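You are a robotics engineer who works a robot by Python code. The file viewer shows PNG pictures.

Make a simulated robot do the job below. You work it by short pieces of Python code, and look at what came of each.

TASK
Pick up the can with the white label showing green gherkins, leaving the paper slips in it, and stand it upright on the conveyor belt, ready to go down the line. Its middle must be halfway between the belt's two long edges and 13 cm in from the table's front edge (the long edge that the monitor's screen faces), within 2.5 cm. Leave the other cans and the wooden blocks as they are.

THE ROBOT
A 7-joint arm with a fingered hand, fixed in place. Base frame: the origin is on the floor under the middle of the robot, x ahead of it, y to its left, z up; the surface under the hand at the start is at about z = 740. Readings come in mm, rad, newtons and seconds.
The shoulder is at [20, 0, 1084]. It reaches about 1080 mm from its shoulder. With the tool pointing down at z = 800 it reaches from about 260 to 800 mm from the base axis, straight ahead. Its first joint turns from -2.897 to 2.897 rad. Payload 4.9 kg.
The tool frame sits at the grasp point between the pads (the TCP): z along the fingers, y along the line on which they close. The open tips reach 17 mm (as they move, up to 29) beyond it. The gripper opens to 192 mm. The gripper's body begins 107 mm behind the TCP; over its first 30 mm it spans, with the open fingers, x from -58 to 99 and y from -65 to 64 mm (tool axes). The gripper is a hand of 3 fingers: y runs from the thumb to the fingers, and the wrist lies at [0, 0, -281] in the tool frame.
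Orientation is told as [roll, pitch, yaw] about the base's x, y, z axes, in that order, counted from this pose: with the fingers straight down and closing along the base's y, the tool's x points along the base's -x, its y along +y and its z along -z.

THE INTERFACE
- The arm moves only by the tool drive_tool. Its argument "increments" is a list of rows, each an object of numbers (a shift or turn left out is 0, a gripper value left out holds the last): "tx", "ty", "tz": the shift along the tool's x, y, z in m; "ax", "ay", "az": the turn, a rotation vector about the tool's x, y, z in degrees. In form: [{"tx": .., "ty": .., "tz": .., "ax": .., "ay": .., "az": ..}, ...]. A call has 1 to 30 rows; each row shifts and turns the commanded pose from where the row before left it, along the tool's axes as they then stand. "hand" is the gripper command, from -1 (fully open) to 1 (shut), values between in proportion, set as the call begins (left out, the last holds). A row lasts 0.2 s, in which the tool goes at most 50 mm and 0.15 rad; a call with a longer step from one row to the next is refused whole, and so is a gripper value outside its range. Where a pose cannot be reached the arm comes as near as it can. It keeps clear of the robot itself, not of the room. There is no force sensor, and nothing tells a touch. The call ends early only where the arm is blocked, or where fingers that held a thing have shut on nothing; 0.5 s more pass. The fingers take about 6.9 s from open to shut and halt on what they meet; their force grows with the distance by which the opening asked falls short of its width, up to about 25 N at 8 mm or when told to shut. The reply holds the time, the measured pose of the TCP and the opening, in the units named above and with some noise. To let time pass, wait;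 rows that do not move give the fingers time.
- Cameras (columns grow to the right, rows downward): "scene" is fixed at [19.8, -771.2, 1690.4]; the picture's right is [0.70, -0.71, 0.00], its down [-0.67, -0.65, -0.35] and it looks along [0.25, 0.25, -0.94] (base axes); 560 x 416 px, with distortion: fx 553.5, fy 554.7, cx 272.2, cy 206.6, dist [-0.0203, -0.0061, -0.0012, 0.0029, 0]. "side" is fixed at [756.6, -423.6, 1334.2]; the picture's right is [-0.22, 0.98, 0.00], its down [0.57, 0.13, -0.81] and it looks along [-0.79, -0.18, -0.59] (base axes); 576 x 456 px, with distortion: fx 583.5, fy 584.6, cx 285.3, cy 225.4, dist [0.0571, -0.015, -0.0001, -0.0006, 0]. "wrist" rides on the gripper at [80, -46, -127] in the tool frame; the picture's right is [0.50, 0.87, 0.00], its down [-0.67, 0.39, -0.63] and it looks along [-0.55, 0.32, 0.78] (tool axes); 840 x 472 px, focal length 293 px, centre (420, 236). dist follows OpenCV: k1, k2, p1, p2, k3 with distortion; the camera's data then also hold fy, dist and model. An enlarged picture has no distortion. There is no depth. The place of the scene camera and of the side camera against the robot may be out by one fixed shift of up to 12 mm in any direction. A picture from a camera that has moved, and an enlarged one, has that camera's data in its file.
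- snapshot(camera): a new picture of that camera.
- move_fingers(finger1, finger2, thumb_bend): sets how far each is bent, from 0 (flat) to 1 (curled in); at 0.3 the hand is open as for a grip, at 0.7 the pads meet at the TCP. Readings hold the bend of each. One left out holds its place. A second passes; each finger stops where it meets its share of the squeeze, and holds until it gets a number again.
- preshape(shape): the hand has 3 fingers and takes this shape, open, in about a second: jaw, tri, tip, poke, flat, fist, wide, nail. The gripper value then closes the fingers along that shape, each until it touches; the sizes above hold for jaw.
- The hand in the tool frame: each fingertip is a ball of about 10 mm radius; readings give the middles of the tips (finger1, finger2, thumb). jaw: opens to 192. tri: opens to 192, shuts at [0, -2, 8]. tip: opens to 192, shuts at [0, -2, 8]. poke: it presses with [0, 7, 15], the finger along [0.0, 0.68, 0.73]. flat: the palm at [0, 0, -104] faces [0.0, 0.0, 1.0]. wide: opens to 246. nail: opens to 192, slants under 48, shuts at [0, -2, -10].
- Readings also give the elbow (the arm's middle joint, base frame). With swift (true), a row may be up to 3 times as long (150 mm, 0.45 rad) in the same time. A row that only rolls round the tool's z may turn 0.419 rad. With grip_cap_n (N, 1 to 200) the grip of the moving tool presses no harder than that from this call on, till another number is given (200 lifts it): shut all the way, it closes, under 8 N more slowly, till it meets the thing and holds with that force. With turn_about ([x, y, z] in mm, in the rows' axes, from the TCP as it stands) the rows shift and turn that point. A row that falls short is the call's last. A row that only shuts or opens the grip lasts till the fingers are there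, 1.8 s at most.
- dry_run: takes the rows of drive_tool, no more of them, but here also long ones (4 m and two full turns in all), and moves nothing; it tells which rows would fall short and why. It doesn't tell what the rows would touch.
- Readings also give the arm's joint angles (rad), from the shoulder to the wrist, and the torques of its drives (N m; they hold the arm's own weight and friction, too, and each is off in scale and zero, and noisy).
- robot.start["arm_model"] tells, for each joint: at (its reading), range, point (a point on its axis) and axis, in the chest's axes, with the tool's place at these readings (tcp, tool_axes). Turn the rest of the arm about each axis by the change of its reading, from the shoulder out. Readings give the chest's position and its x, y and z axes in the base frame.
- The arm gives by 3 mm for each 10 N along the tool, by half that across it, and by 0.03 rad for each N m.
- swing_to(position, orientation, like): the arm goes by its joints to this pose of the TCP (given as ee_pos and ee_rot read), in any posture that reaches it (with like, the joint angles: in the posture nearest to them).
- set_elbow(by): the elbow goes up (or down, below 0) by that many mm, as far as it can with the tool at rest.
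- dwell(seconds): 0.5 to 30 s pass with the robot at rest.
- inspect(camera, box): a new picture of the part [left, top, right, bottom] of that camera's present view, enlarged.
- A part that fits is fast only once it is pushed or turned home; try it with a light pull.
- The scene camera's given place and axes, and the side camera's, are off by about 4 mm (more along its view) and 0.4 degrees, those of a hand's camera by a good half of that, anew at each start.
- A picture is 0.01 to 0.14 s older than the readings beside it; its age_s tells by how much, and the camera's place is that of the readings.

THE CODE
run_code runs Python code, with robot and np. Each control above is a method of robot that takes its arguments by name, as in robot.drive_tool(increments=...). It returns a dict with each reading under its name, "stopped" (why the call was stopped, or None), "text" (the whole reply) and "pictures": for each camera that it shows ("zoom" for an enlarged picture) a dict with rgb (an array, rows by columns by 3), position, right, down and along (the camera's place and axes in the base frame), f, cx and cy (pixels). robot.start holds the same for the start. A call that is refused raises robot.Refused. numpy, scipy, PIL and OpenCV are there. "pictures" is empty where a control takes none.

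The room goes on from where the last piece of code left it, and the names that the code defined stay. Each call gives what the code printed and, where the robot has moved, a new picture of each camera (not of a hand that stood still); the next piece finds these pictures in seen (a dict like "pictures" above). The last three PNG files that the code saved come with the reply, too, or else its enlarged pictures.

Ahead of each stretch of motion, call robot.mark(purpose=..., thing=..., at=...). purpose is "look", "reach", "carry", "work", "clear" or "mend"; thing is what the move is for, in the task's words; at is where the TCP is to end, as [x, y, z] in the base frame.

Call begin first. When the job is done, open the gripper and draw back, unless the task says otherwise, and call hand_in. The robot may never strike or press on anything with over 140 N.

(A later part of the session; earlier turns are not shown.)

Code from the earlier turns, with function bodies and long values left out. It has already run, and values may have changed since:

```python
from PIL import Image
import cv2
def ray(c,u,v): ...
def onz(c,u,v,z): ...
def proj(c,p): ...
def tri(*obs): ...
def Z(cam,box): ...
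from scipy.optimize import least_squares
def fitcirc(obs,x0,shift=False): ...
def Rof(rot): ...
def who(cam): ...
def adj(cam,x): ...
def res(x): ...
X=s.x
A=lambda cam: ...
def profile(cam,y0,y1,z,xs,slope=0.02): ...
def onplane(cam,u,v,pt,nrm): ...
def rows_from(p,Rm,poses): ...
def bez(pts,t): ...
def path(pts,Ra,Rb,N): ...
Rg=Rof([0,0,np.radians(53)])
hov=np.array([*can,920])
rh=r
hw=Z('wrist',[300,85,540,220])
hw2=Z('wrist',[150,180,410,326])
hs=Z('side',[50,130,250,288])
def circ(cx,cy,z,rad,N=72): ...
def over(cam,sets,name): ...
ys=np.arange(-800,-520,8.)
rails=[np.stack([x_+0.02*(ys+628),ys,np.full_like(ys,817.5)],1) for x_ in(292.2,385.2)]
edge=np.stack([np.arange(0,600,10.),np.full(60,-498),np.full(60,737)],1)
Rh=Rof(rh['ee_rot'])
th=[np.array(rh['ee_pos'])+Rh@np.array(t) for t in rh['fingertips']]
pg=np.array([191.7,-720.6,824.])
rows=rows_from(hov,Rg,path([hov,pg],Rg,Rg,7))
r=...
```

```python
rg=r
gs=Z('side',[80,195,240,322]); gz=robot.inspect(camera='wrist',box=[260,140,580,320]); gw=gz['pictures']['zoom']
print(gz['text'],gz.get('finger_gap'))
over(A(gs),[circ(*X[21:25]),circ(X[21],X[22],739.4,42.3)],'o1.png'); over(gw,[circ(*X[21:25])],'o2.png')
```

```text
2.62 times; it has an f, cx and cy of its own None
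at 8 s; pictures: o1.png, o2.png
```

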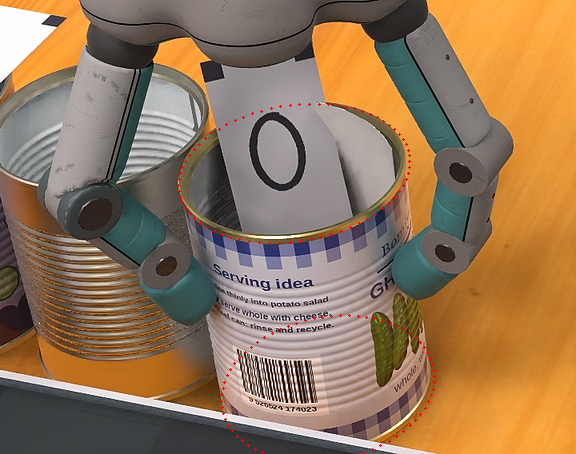

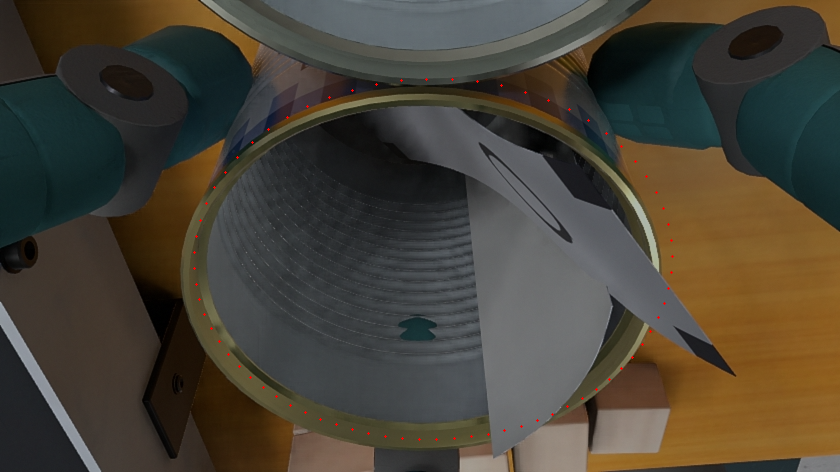

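```python
ph=np.array([340.4,-628,910.])
pp=path([pg,[192,-713,935],[195,-705,975],[340,-628,960],ph],Rg,Rg,20)
for q,_ in pp: print(q, 'bottom',round(q[2]-84,1))
assert all(q[2]-84>835 for q,_ in pp if 232<q[0]<328)
robot.mark(purpose='carry',thing='can with the white label showing green gherkins',at=[341,-628,899])
r=robot.drive_tool(increments=rows_from(pg,Rg,pp)); print(r['text'])
```

```text
[ 191.71 -720.46  826.04] bottom 742.0
[ 191.73 -720.05  831.89] bottom 747.9
[ 191.81 -719.36  841.11] bottom 757.1
[ 192.05 -718.35  853.29] bottom 769.3
[ 192.72 -716.87  867.96] bottom 784.0
[ 194.34 -714.66  884.61] bottom 800.6
[ 197.88 -711.2   902.49] bottom 818.5
[ 204.87 -705.77  920.19] bottom 836.2
[ 216.59 -697.86  935.17] bottom 851.2
[ 232.33 -688.12  945.17] bottom 861.2
[ 249.96 -677.73  950.19] bottom 866.2
[ 267.89 -667.51  951.38] bottom 867.4
[ 285.14 -657.87  949.75] bottom 865.8
[ 301.06 -649.11  945.95] bottom 861.9
[ 315.05 -641.51  940.39] bottom 856.4
[ 326.48 -635.36  933.42] bottom 849.4
[ 334.64 -631.01  925.48] bottom 841.5
[ 339.   -628.71  917.7 ] bottom 833.7
[ 340.29 -628.05  912.04] bottom 828.0
[ 340.4 -628.   910. ] bottom 826.0
time_s: 12.4
ee_pos: [340.6, -627.2, 908.9]
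ee_rot: [0.0, -0.001, 0.927]
finger_gap: 77.0
shape: jaw
bend: [0.54, 0.54, 0.54]
fingertips: [[42.2, 24.0, 6.8], [-43.1, 24.8, 7.8], [0.1, -46.9, 8.2]]
joint angles: [1.002, 0.805, 0.047, 1.072, 0.0, 1.22, 2.784]
joint torques: [-0.13, -36.05, -27.31, -11.98, -1.3, -0.05, -0.02]
elbow: [175.9, -245.4, 1298.3]
joints allow a turn about the tool's z of: [0.175, -5.76]
chest position: [0.2, -0.7, 1084.5]
chest axes: [[1.0, 0.0001, -0.0001], [-0.0001, 1.0, 0.0001], [0.0001, -0.0001, 1.0]]
at 12 s; pictures: scene, wrist, side
```

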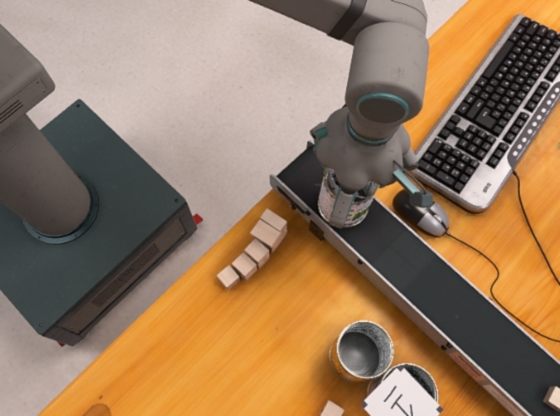

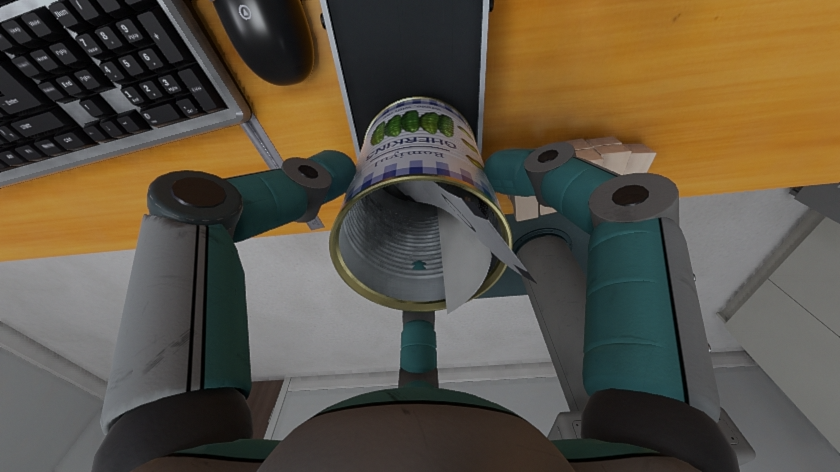

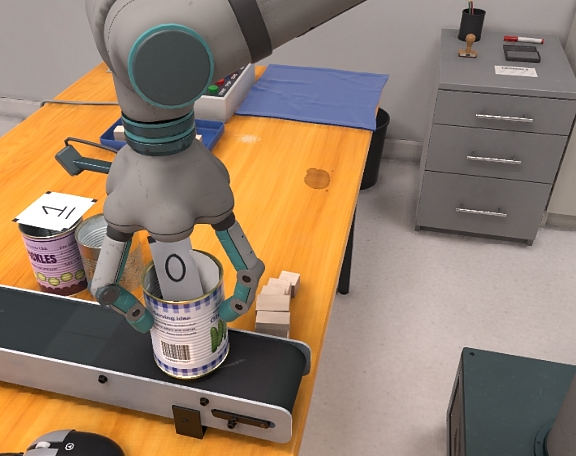

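```python
rp=r
pw=Z('wrist',[320,60,520,172]); ps_=Z('side',[135,315,245,402]); pc=Z('scene',[298,172,391,241])
```

```text
at 12 s; pictures: 039_zoom.png, 040_zoom.png, 041_zoom.png
```

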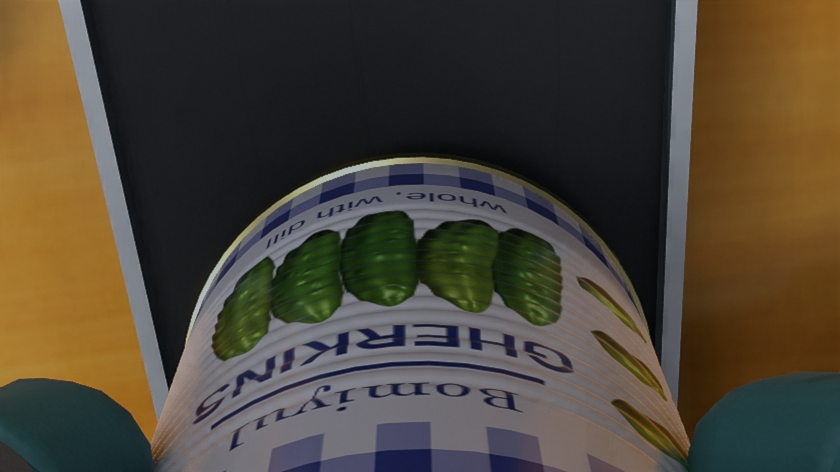

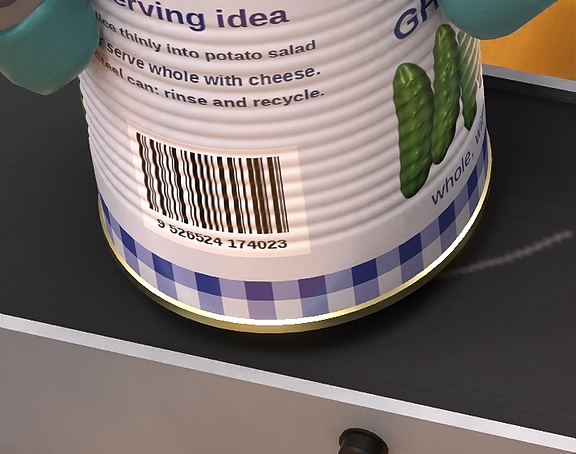

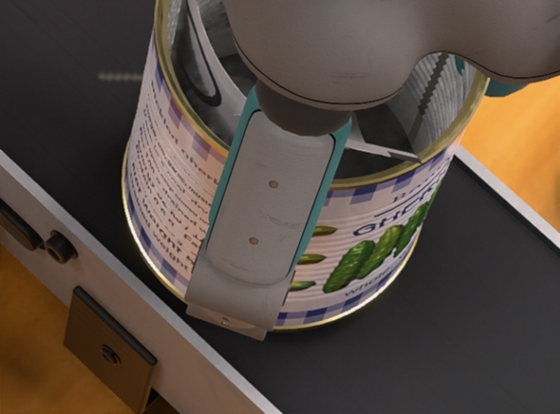

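```python
def fitz(cam,pts,z):
    Q=np.array([onz(cam,u,v,z)[:2] for u,v in pts])
    s=least_squares(lambda x:np.linalg.norm(Q-x[:2],axis=1)-x[2],[340,-628,42]); return s.x,np.abs(s.fun).max()
wp=[(187,335),(205,280),(250,222),(300,186),(360,160),(420,153),(480,160),(540,186),(590,226),(625,272),(649,330)]
for z in(824,826,828): print(z,fitz(pw,wp,z))
L=np.array([onz(pw,u,v,817.5) for u,v in[(80,0),(124,200),(167,385)]]);Rr=np.array([onz(pw,u,v,817.5) for u,v in[(676,0),(668,200),(661,360)]])
print(L,Rr)
xl=np.polyval(np.polyfit(L[:,1],L[:,0],1),-627);xr=np.polyval(np.polyfit(Rr[:,1],Rr[:,0],1),-627);print(xl,xr,(xl+xr)/2)
sp=[(98,215),(120,265),(170,305),(230,328),(280,333),(340,324),(400,301),(450,264),(482,218),(493,175)]
cp=[(121,180),(128,225),(150,267),(180,300),(290,331),(340,320),(380,296),(410,260)]
print(fitcirc([(A(ps_),sp),(A(pc),cp)],[338,-627,825,42]))
print(onz(A(ps_),288,364,817.5),onz(A(pc),150,283,817.5))
W=seen['wrist']
print([onz(W,u,v,737) for u,v in[(0,262),(280,236),(700,192),(839,183)]])
```

```text
824 (array([ 340.39, -625.93,   42.7 ]), np.float64(0.27783110054099325))
826 (array([ 340.29, -626.82,   42.3 ]), np.float64(0.2752199140754499))
828 (array([ 340.18, -627.7 ,   41.9 ]), np.float64(0.2726087119416363))
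[[ 384.59 -694.81  817.5 ]
 [ 385.76 -665.44  817.5 ]
 [ 386.65 -632.6   817.5 ]] [[ 293.37 -683.88  817.5 ]
 [ 294.38 -654.46  817.5 ]
 [ 295.44 -626.46  817.5 ]]
386.89903666235523 295.4044667362454 341.15175169930035
(array([ 338.17, -626.94,  825.04,   42.06]), array([ 0.4, -0.2, -0.8, -0.2,  0.2,  0.1,  0.3,  0.3,  0. , -0.3, -0.1, -0.2, -0.2,  0.4, -0.2, -0. ,  0.1,  0.2]))
[ 380.44 -614.44  817.5 ] [ 296.2  -619.95  817.5 ]
[array([ 954.7 , -501.24,  737.  ]), array([ 540.98, -499.18,  737.  ]), array([  22.58, -503.88,  737.  ]), array([-130.98, -497.38,  737.  ])]
at 12 s; pictures: none, as the robot has not moved
```

```python
pd=ph+np.array([0.4,-1.0,-11.0])
r=robot.drive_tool(increments=rows_from(ph,Rg,path([ph,pd],Rg,Rg,4))); print(r['text'])
qw=Z('wrist',[320,60,520,172]); qs=Z('side',[135,315,245,402]); qc=Z('scene',[298,172,391,241])
```

```text
time_s: 13.5
ee_pos: [341.4, -629.0, 901.3]
ee_rot: [0.002, -0.001, 0.927]
finger_gap: 77.0
shape: jaw
bend: [0.54, 0.53, 0.54]
fingertips: [[42.5, 25.0, 8.0], [-42.5, 25.9, 7.4], [-0.1, -45.8, 7.9]]
joint angles: [1.002, 0.817, 0.051, 1.065, -0.002, 1.211, 2.784]
joint torques: [0.12, -32.43, -24.58, -10.95, -1.01, -1.02, -0.01]
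elbow: [179.9, -251.8, 1294.2]
joints allow a turn about the tool's z of: [0.175, -5.76]
chest position: [0.2, -0.6, 1084.5]
chest axes: [[1.0, 0.0001, 0.0], [-0.0001, 1.0, 0.0], [0.0, 0.0, 1.0]]
at 13 s; pictures: scene, wrist, side, 043_zoom.png, 044_zoom.png, 045_zoom.png
```

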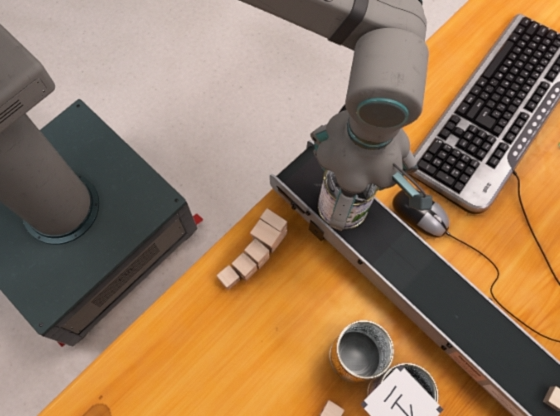

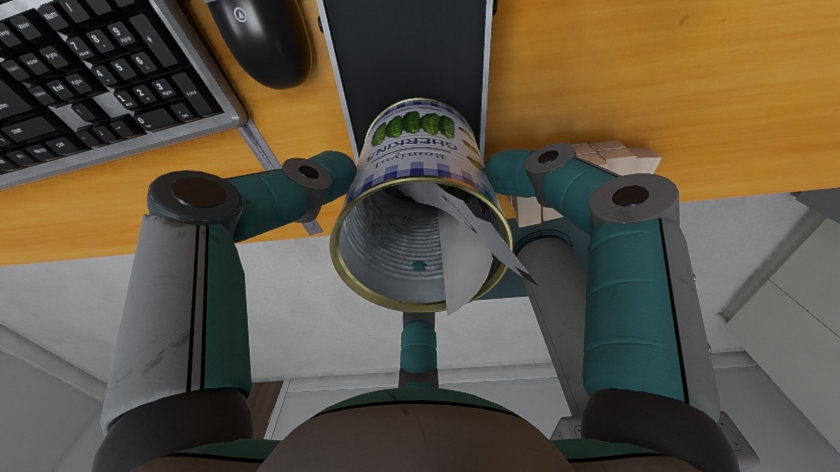

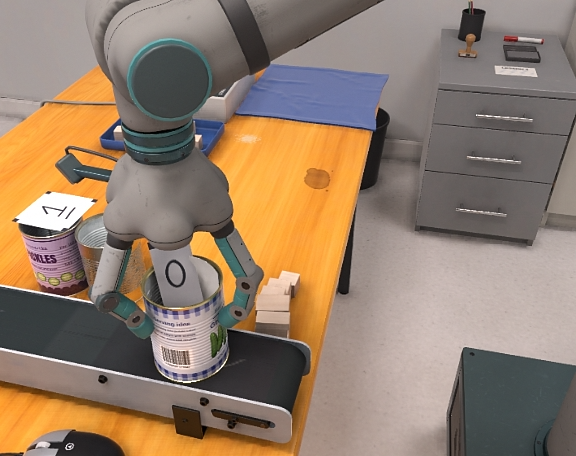

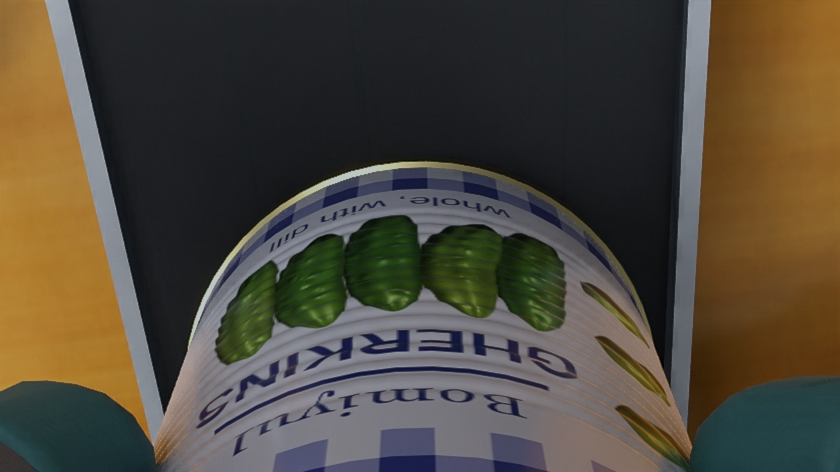

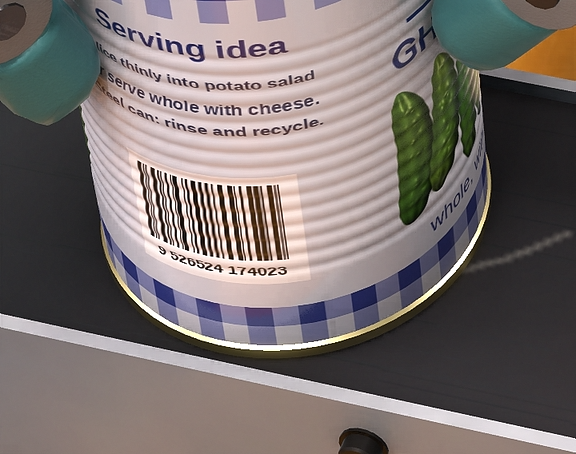

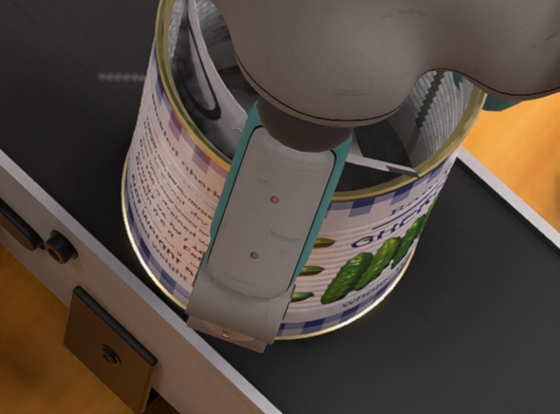

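```python
rq=r
wp=[(190,340),(208,285),(253,227),(303,191),(363,165),(423,158),(483,165),(543,191),(593,231),(628,277),(652,335)]
for z in(815,817,819): print(z,fitz(qw,wp,z))
L=np.array([onz(qw,u,v,817.5) for u,v in[(69,0),(114,200),(162,408)]]);Rr=np.array([onz(qw,u,v,817.5) for u,v in[(689,0),(680,200),(672,385)]])
xl=np.polyval(np.polyfit(L[:,1],L[:,0],1),-628);xr=np.polyval(np.polyfit(Rr[:,1],Rr[:,0],1),-628);print(xl,xr,(xl+xr)/2)
sp=[(99,240),(122,291),(170,330),(230,352),(280,357),(340,349),(400,326),(450,288),(481,244),(492,200)]
cp=[(121,192),(128,237),(150,279),(180,311),(290,341),(340,330),(380,305),(410,268)]
print(fitcirc([(A(qs),sp),(A(qc),cp)],[338,-627,817,42]))
u1=Z('side',[160,360,220,400]); u2=Z('scene',[312,200,352,232]); u3=Z('wrist',[450,110,520,170])
```

```text
815 (array([ 340.91, -625.97,   42.87]), np.float64(0.2645829696155815))
817 (array([ 340.81, -626.87,   42.47]), np.float64(0.2621009605105442))
819 (array([ 340.71, -627.77,   42.07]), np.float64(0.25961893476877407))
387.505919156776 295.61265380671244 341.5592864817442
(array([ 338.32, -627.6 ,  817.48,   42.19]), array([ 0.4, -0.2, -0.6, -0.4,  0. ,  0.2,  0.4,  0.3,  0.1, -0.3, -0.2, -0.2, -0.1,  0.4, -0.3, -0. ,  0.1,  0.3]))
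at 13 s; pictures: 047_zoom.png, 048_zoom.png, 049_zoom.png
```

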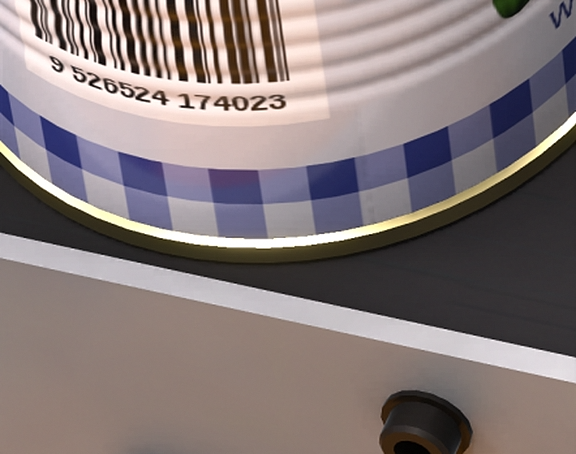

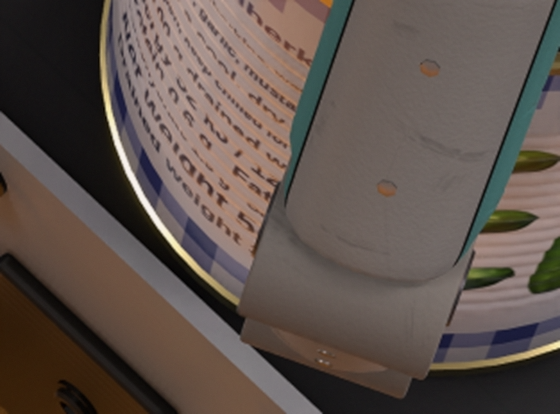

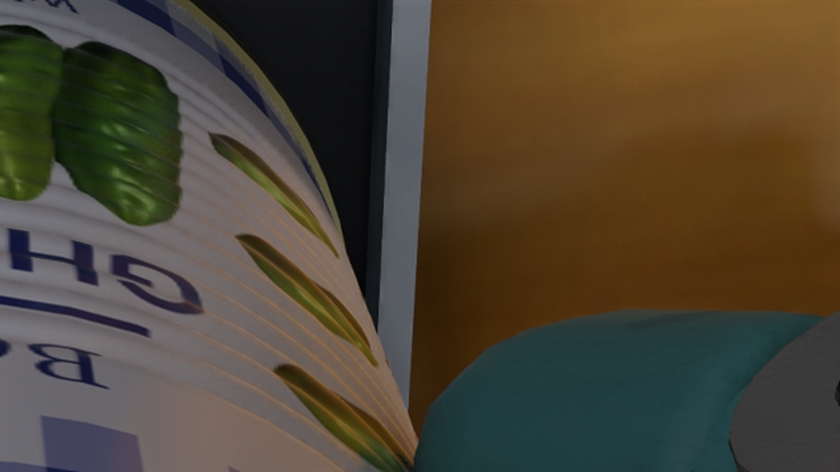

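```python
pu=pd+np.array([0,0,150.])
robot.mark(purpose='clear',thing='can with the white label showing green gherkins',at=[float(v) for v in pu])
r=robot.drive_tool(increments=[{}],hand=-0.27); print(r['finger_gap'],r['ee_pos'],r['stopped'])
if r['finger_gap']>110:
    r=robot.drive_tool(increments=rows_from(pd,Rg,path([pd,pu],Rg,Rg,10)),hand=-1); print(r['text'])
fs=Z('side',[100,220,330,402]); fw=Z('wrist',[330,30,510,170]); fc=Z('scene',[200,130,480,416])
```

```text
120.7 [341.9, -630.9, 898.8] None
time_s: 16.9
ee_pos: [342.1, -628.1, 1048.7]
ee_rot: [0.0, -0.001, 0.927]
finger_gap: 191.8
shape: jaw
bend: [0.3, 0.3, 0.3]
fingertips: [[91.9, 52.6, 7.2], [-91.6, 53.2, 7.4], [0.4, -106.1, 7.6]]
joint angles: [1.0, 0.794, -0.059, 0.901, 0.0, 1.506, 2.784]
joint torques: [0.51, -34.31, -26.07, -11.95, -1.32, -0.06, -0.06]
elbow: [174.4, -235.7, 1317.9]
joints allow a turn about the tool's z of: [0.175, -5.76]
chest position: [0.2, -0.7, 1084.5]
chest axes: [[1.0, 0.0001, 0.0], [-0.0001, 1.0, 0.0], [0.0, 0.0, 1.0]]
at 17 s; pictures: scene, wrist, side, 052_zoom.png, 053_zoom.png, 054_zoom.png
```

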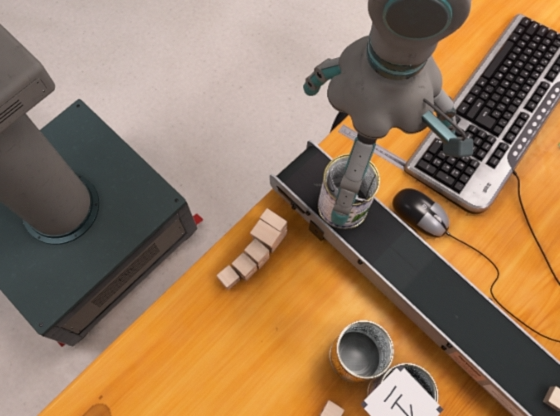

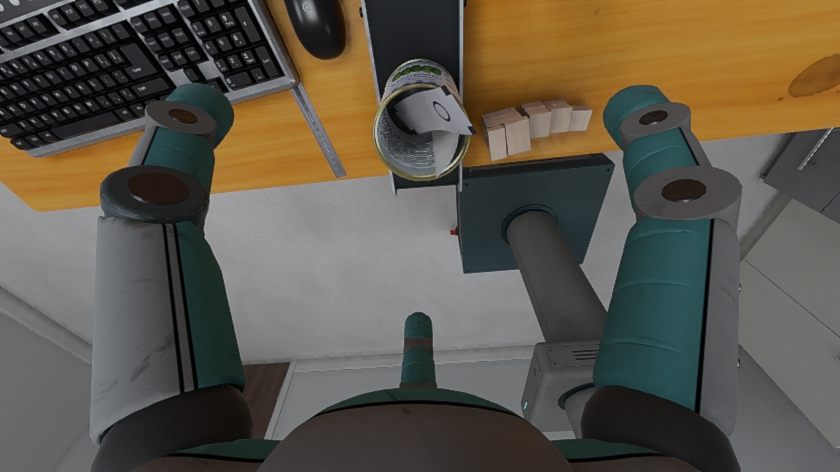

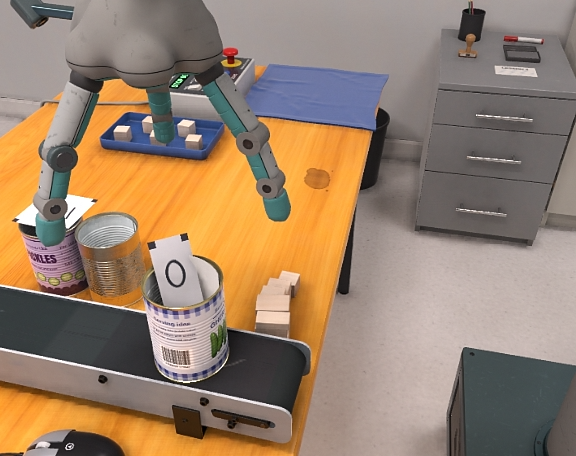

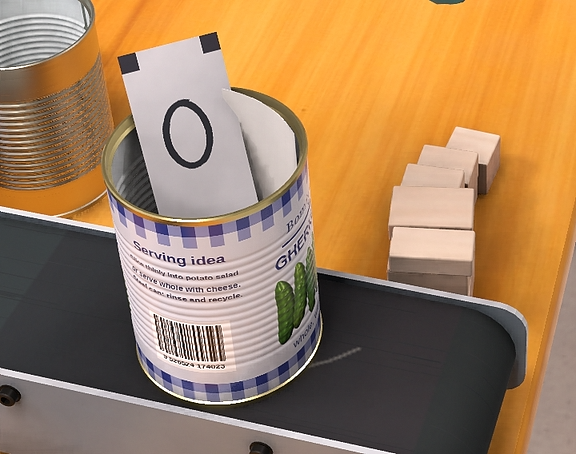

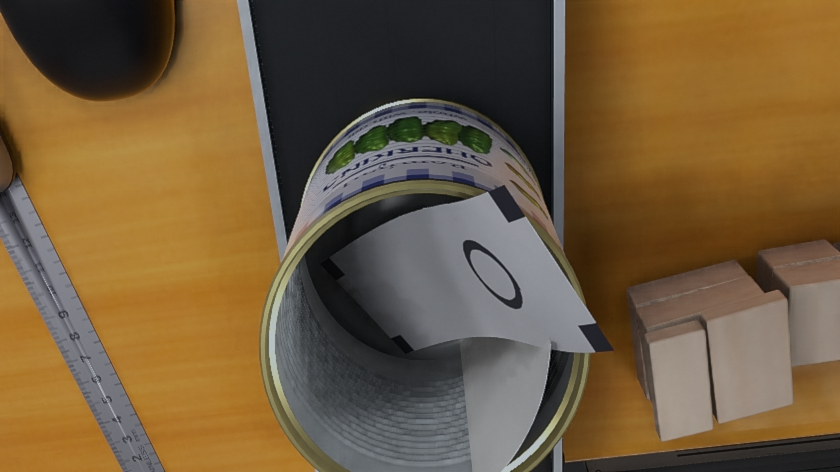

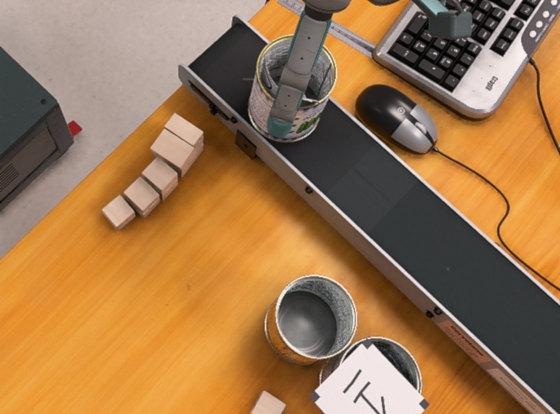

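```python
print('base',fitz(A(fs),[(133,352),(160,388),(220,404),(270,393),(308,364),(324,328)],817))
print('rim',fitz(A(fs),[(102,165),(120,200),(190,224),(250,211),(292,180),(307,140),(285,104),(115,128)],924.5))
W=seen['wrist']
print('edge',[onz(W,u,v,737) for u,v in[(60,210),(300,184),(580,154),(800,131)]])
```

```text
base (array([ 335.18, -629.33,   43.28]), np.float64(0.30628774875979303))
rim (array([ 336.02, -628.68,   42.07]), np.float64(0.8584474195223208))
edge [array([1010.04, -502.87,  737.  ]), array([ 561.4 , -502.57,  737.  ]), array([ 103.91, -501.69,  737.  ]), array([-215.13, -500.16,  737.  ])]
at 17 s; pictures: none, as the robot has not moved
```

Request:
hand_in()

```text
Handed in.
```

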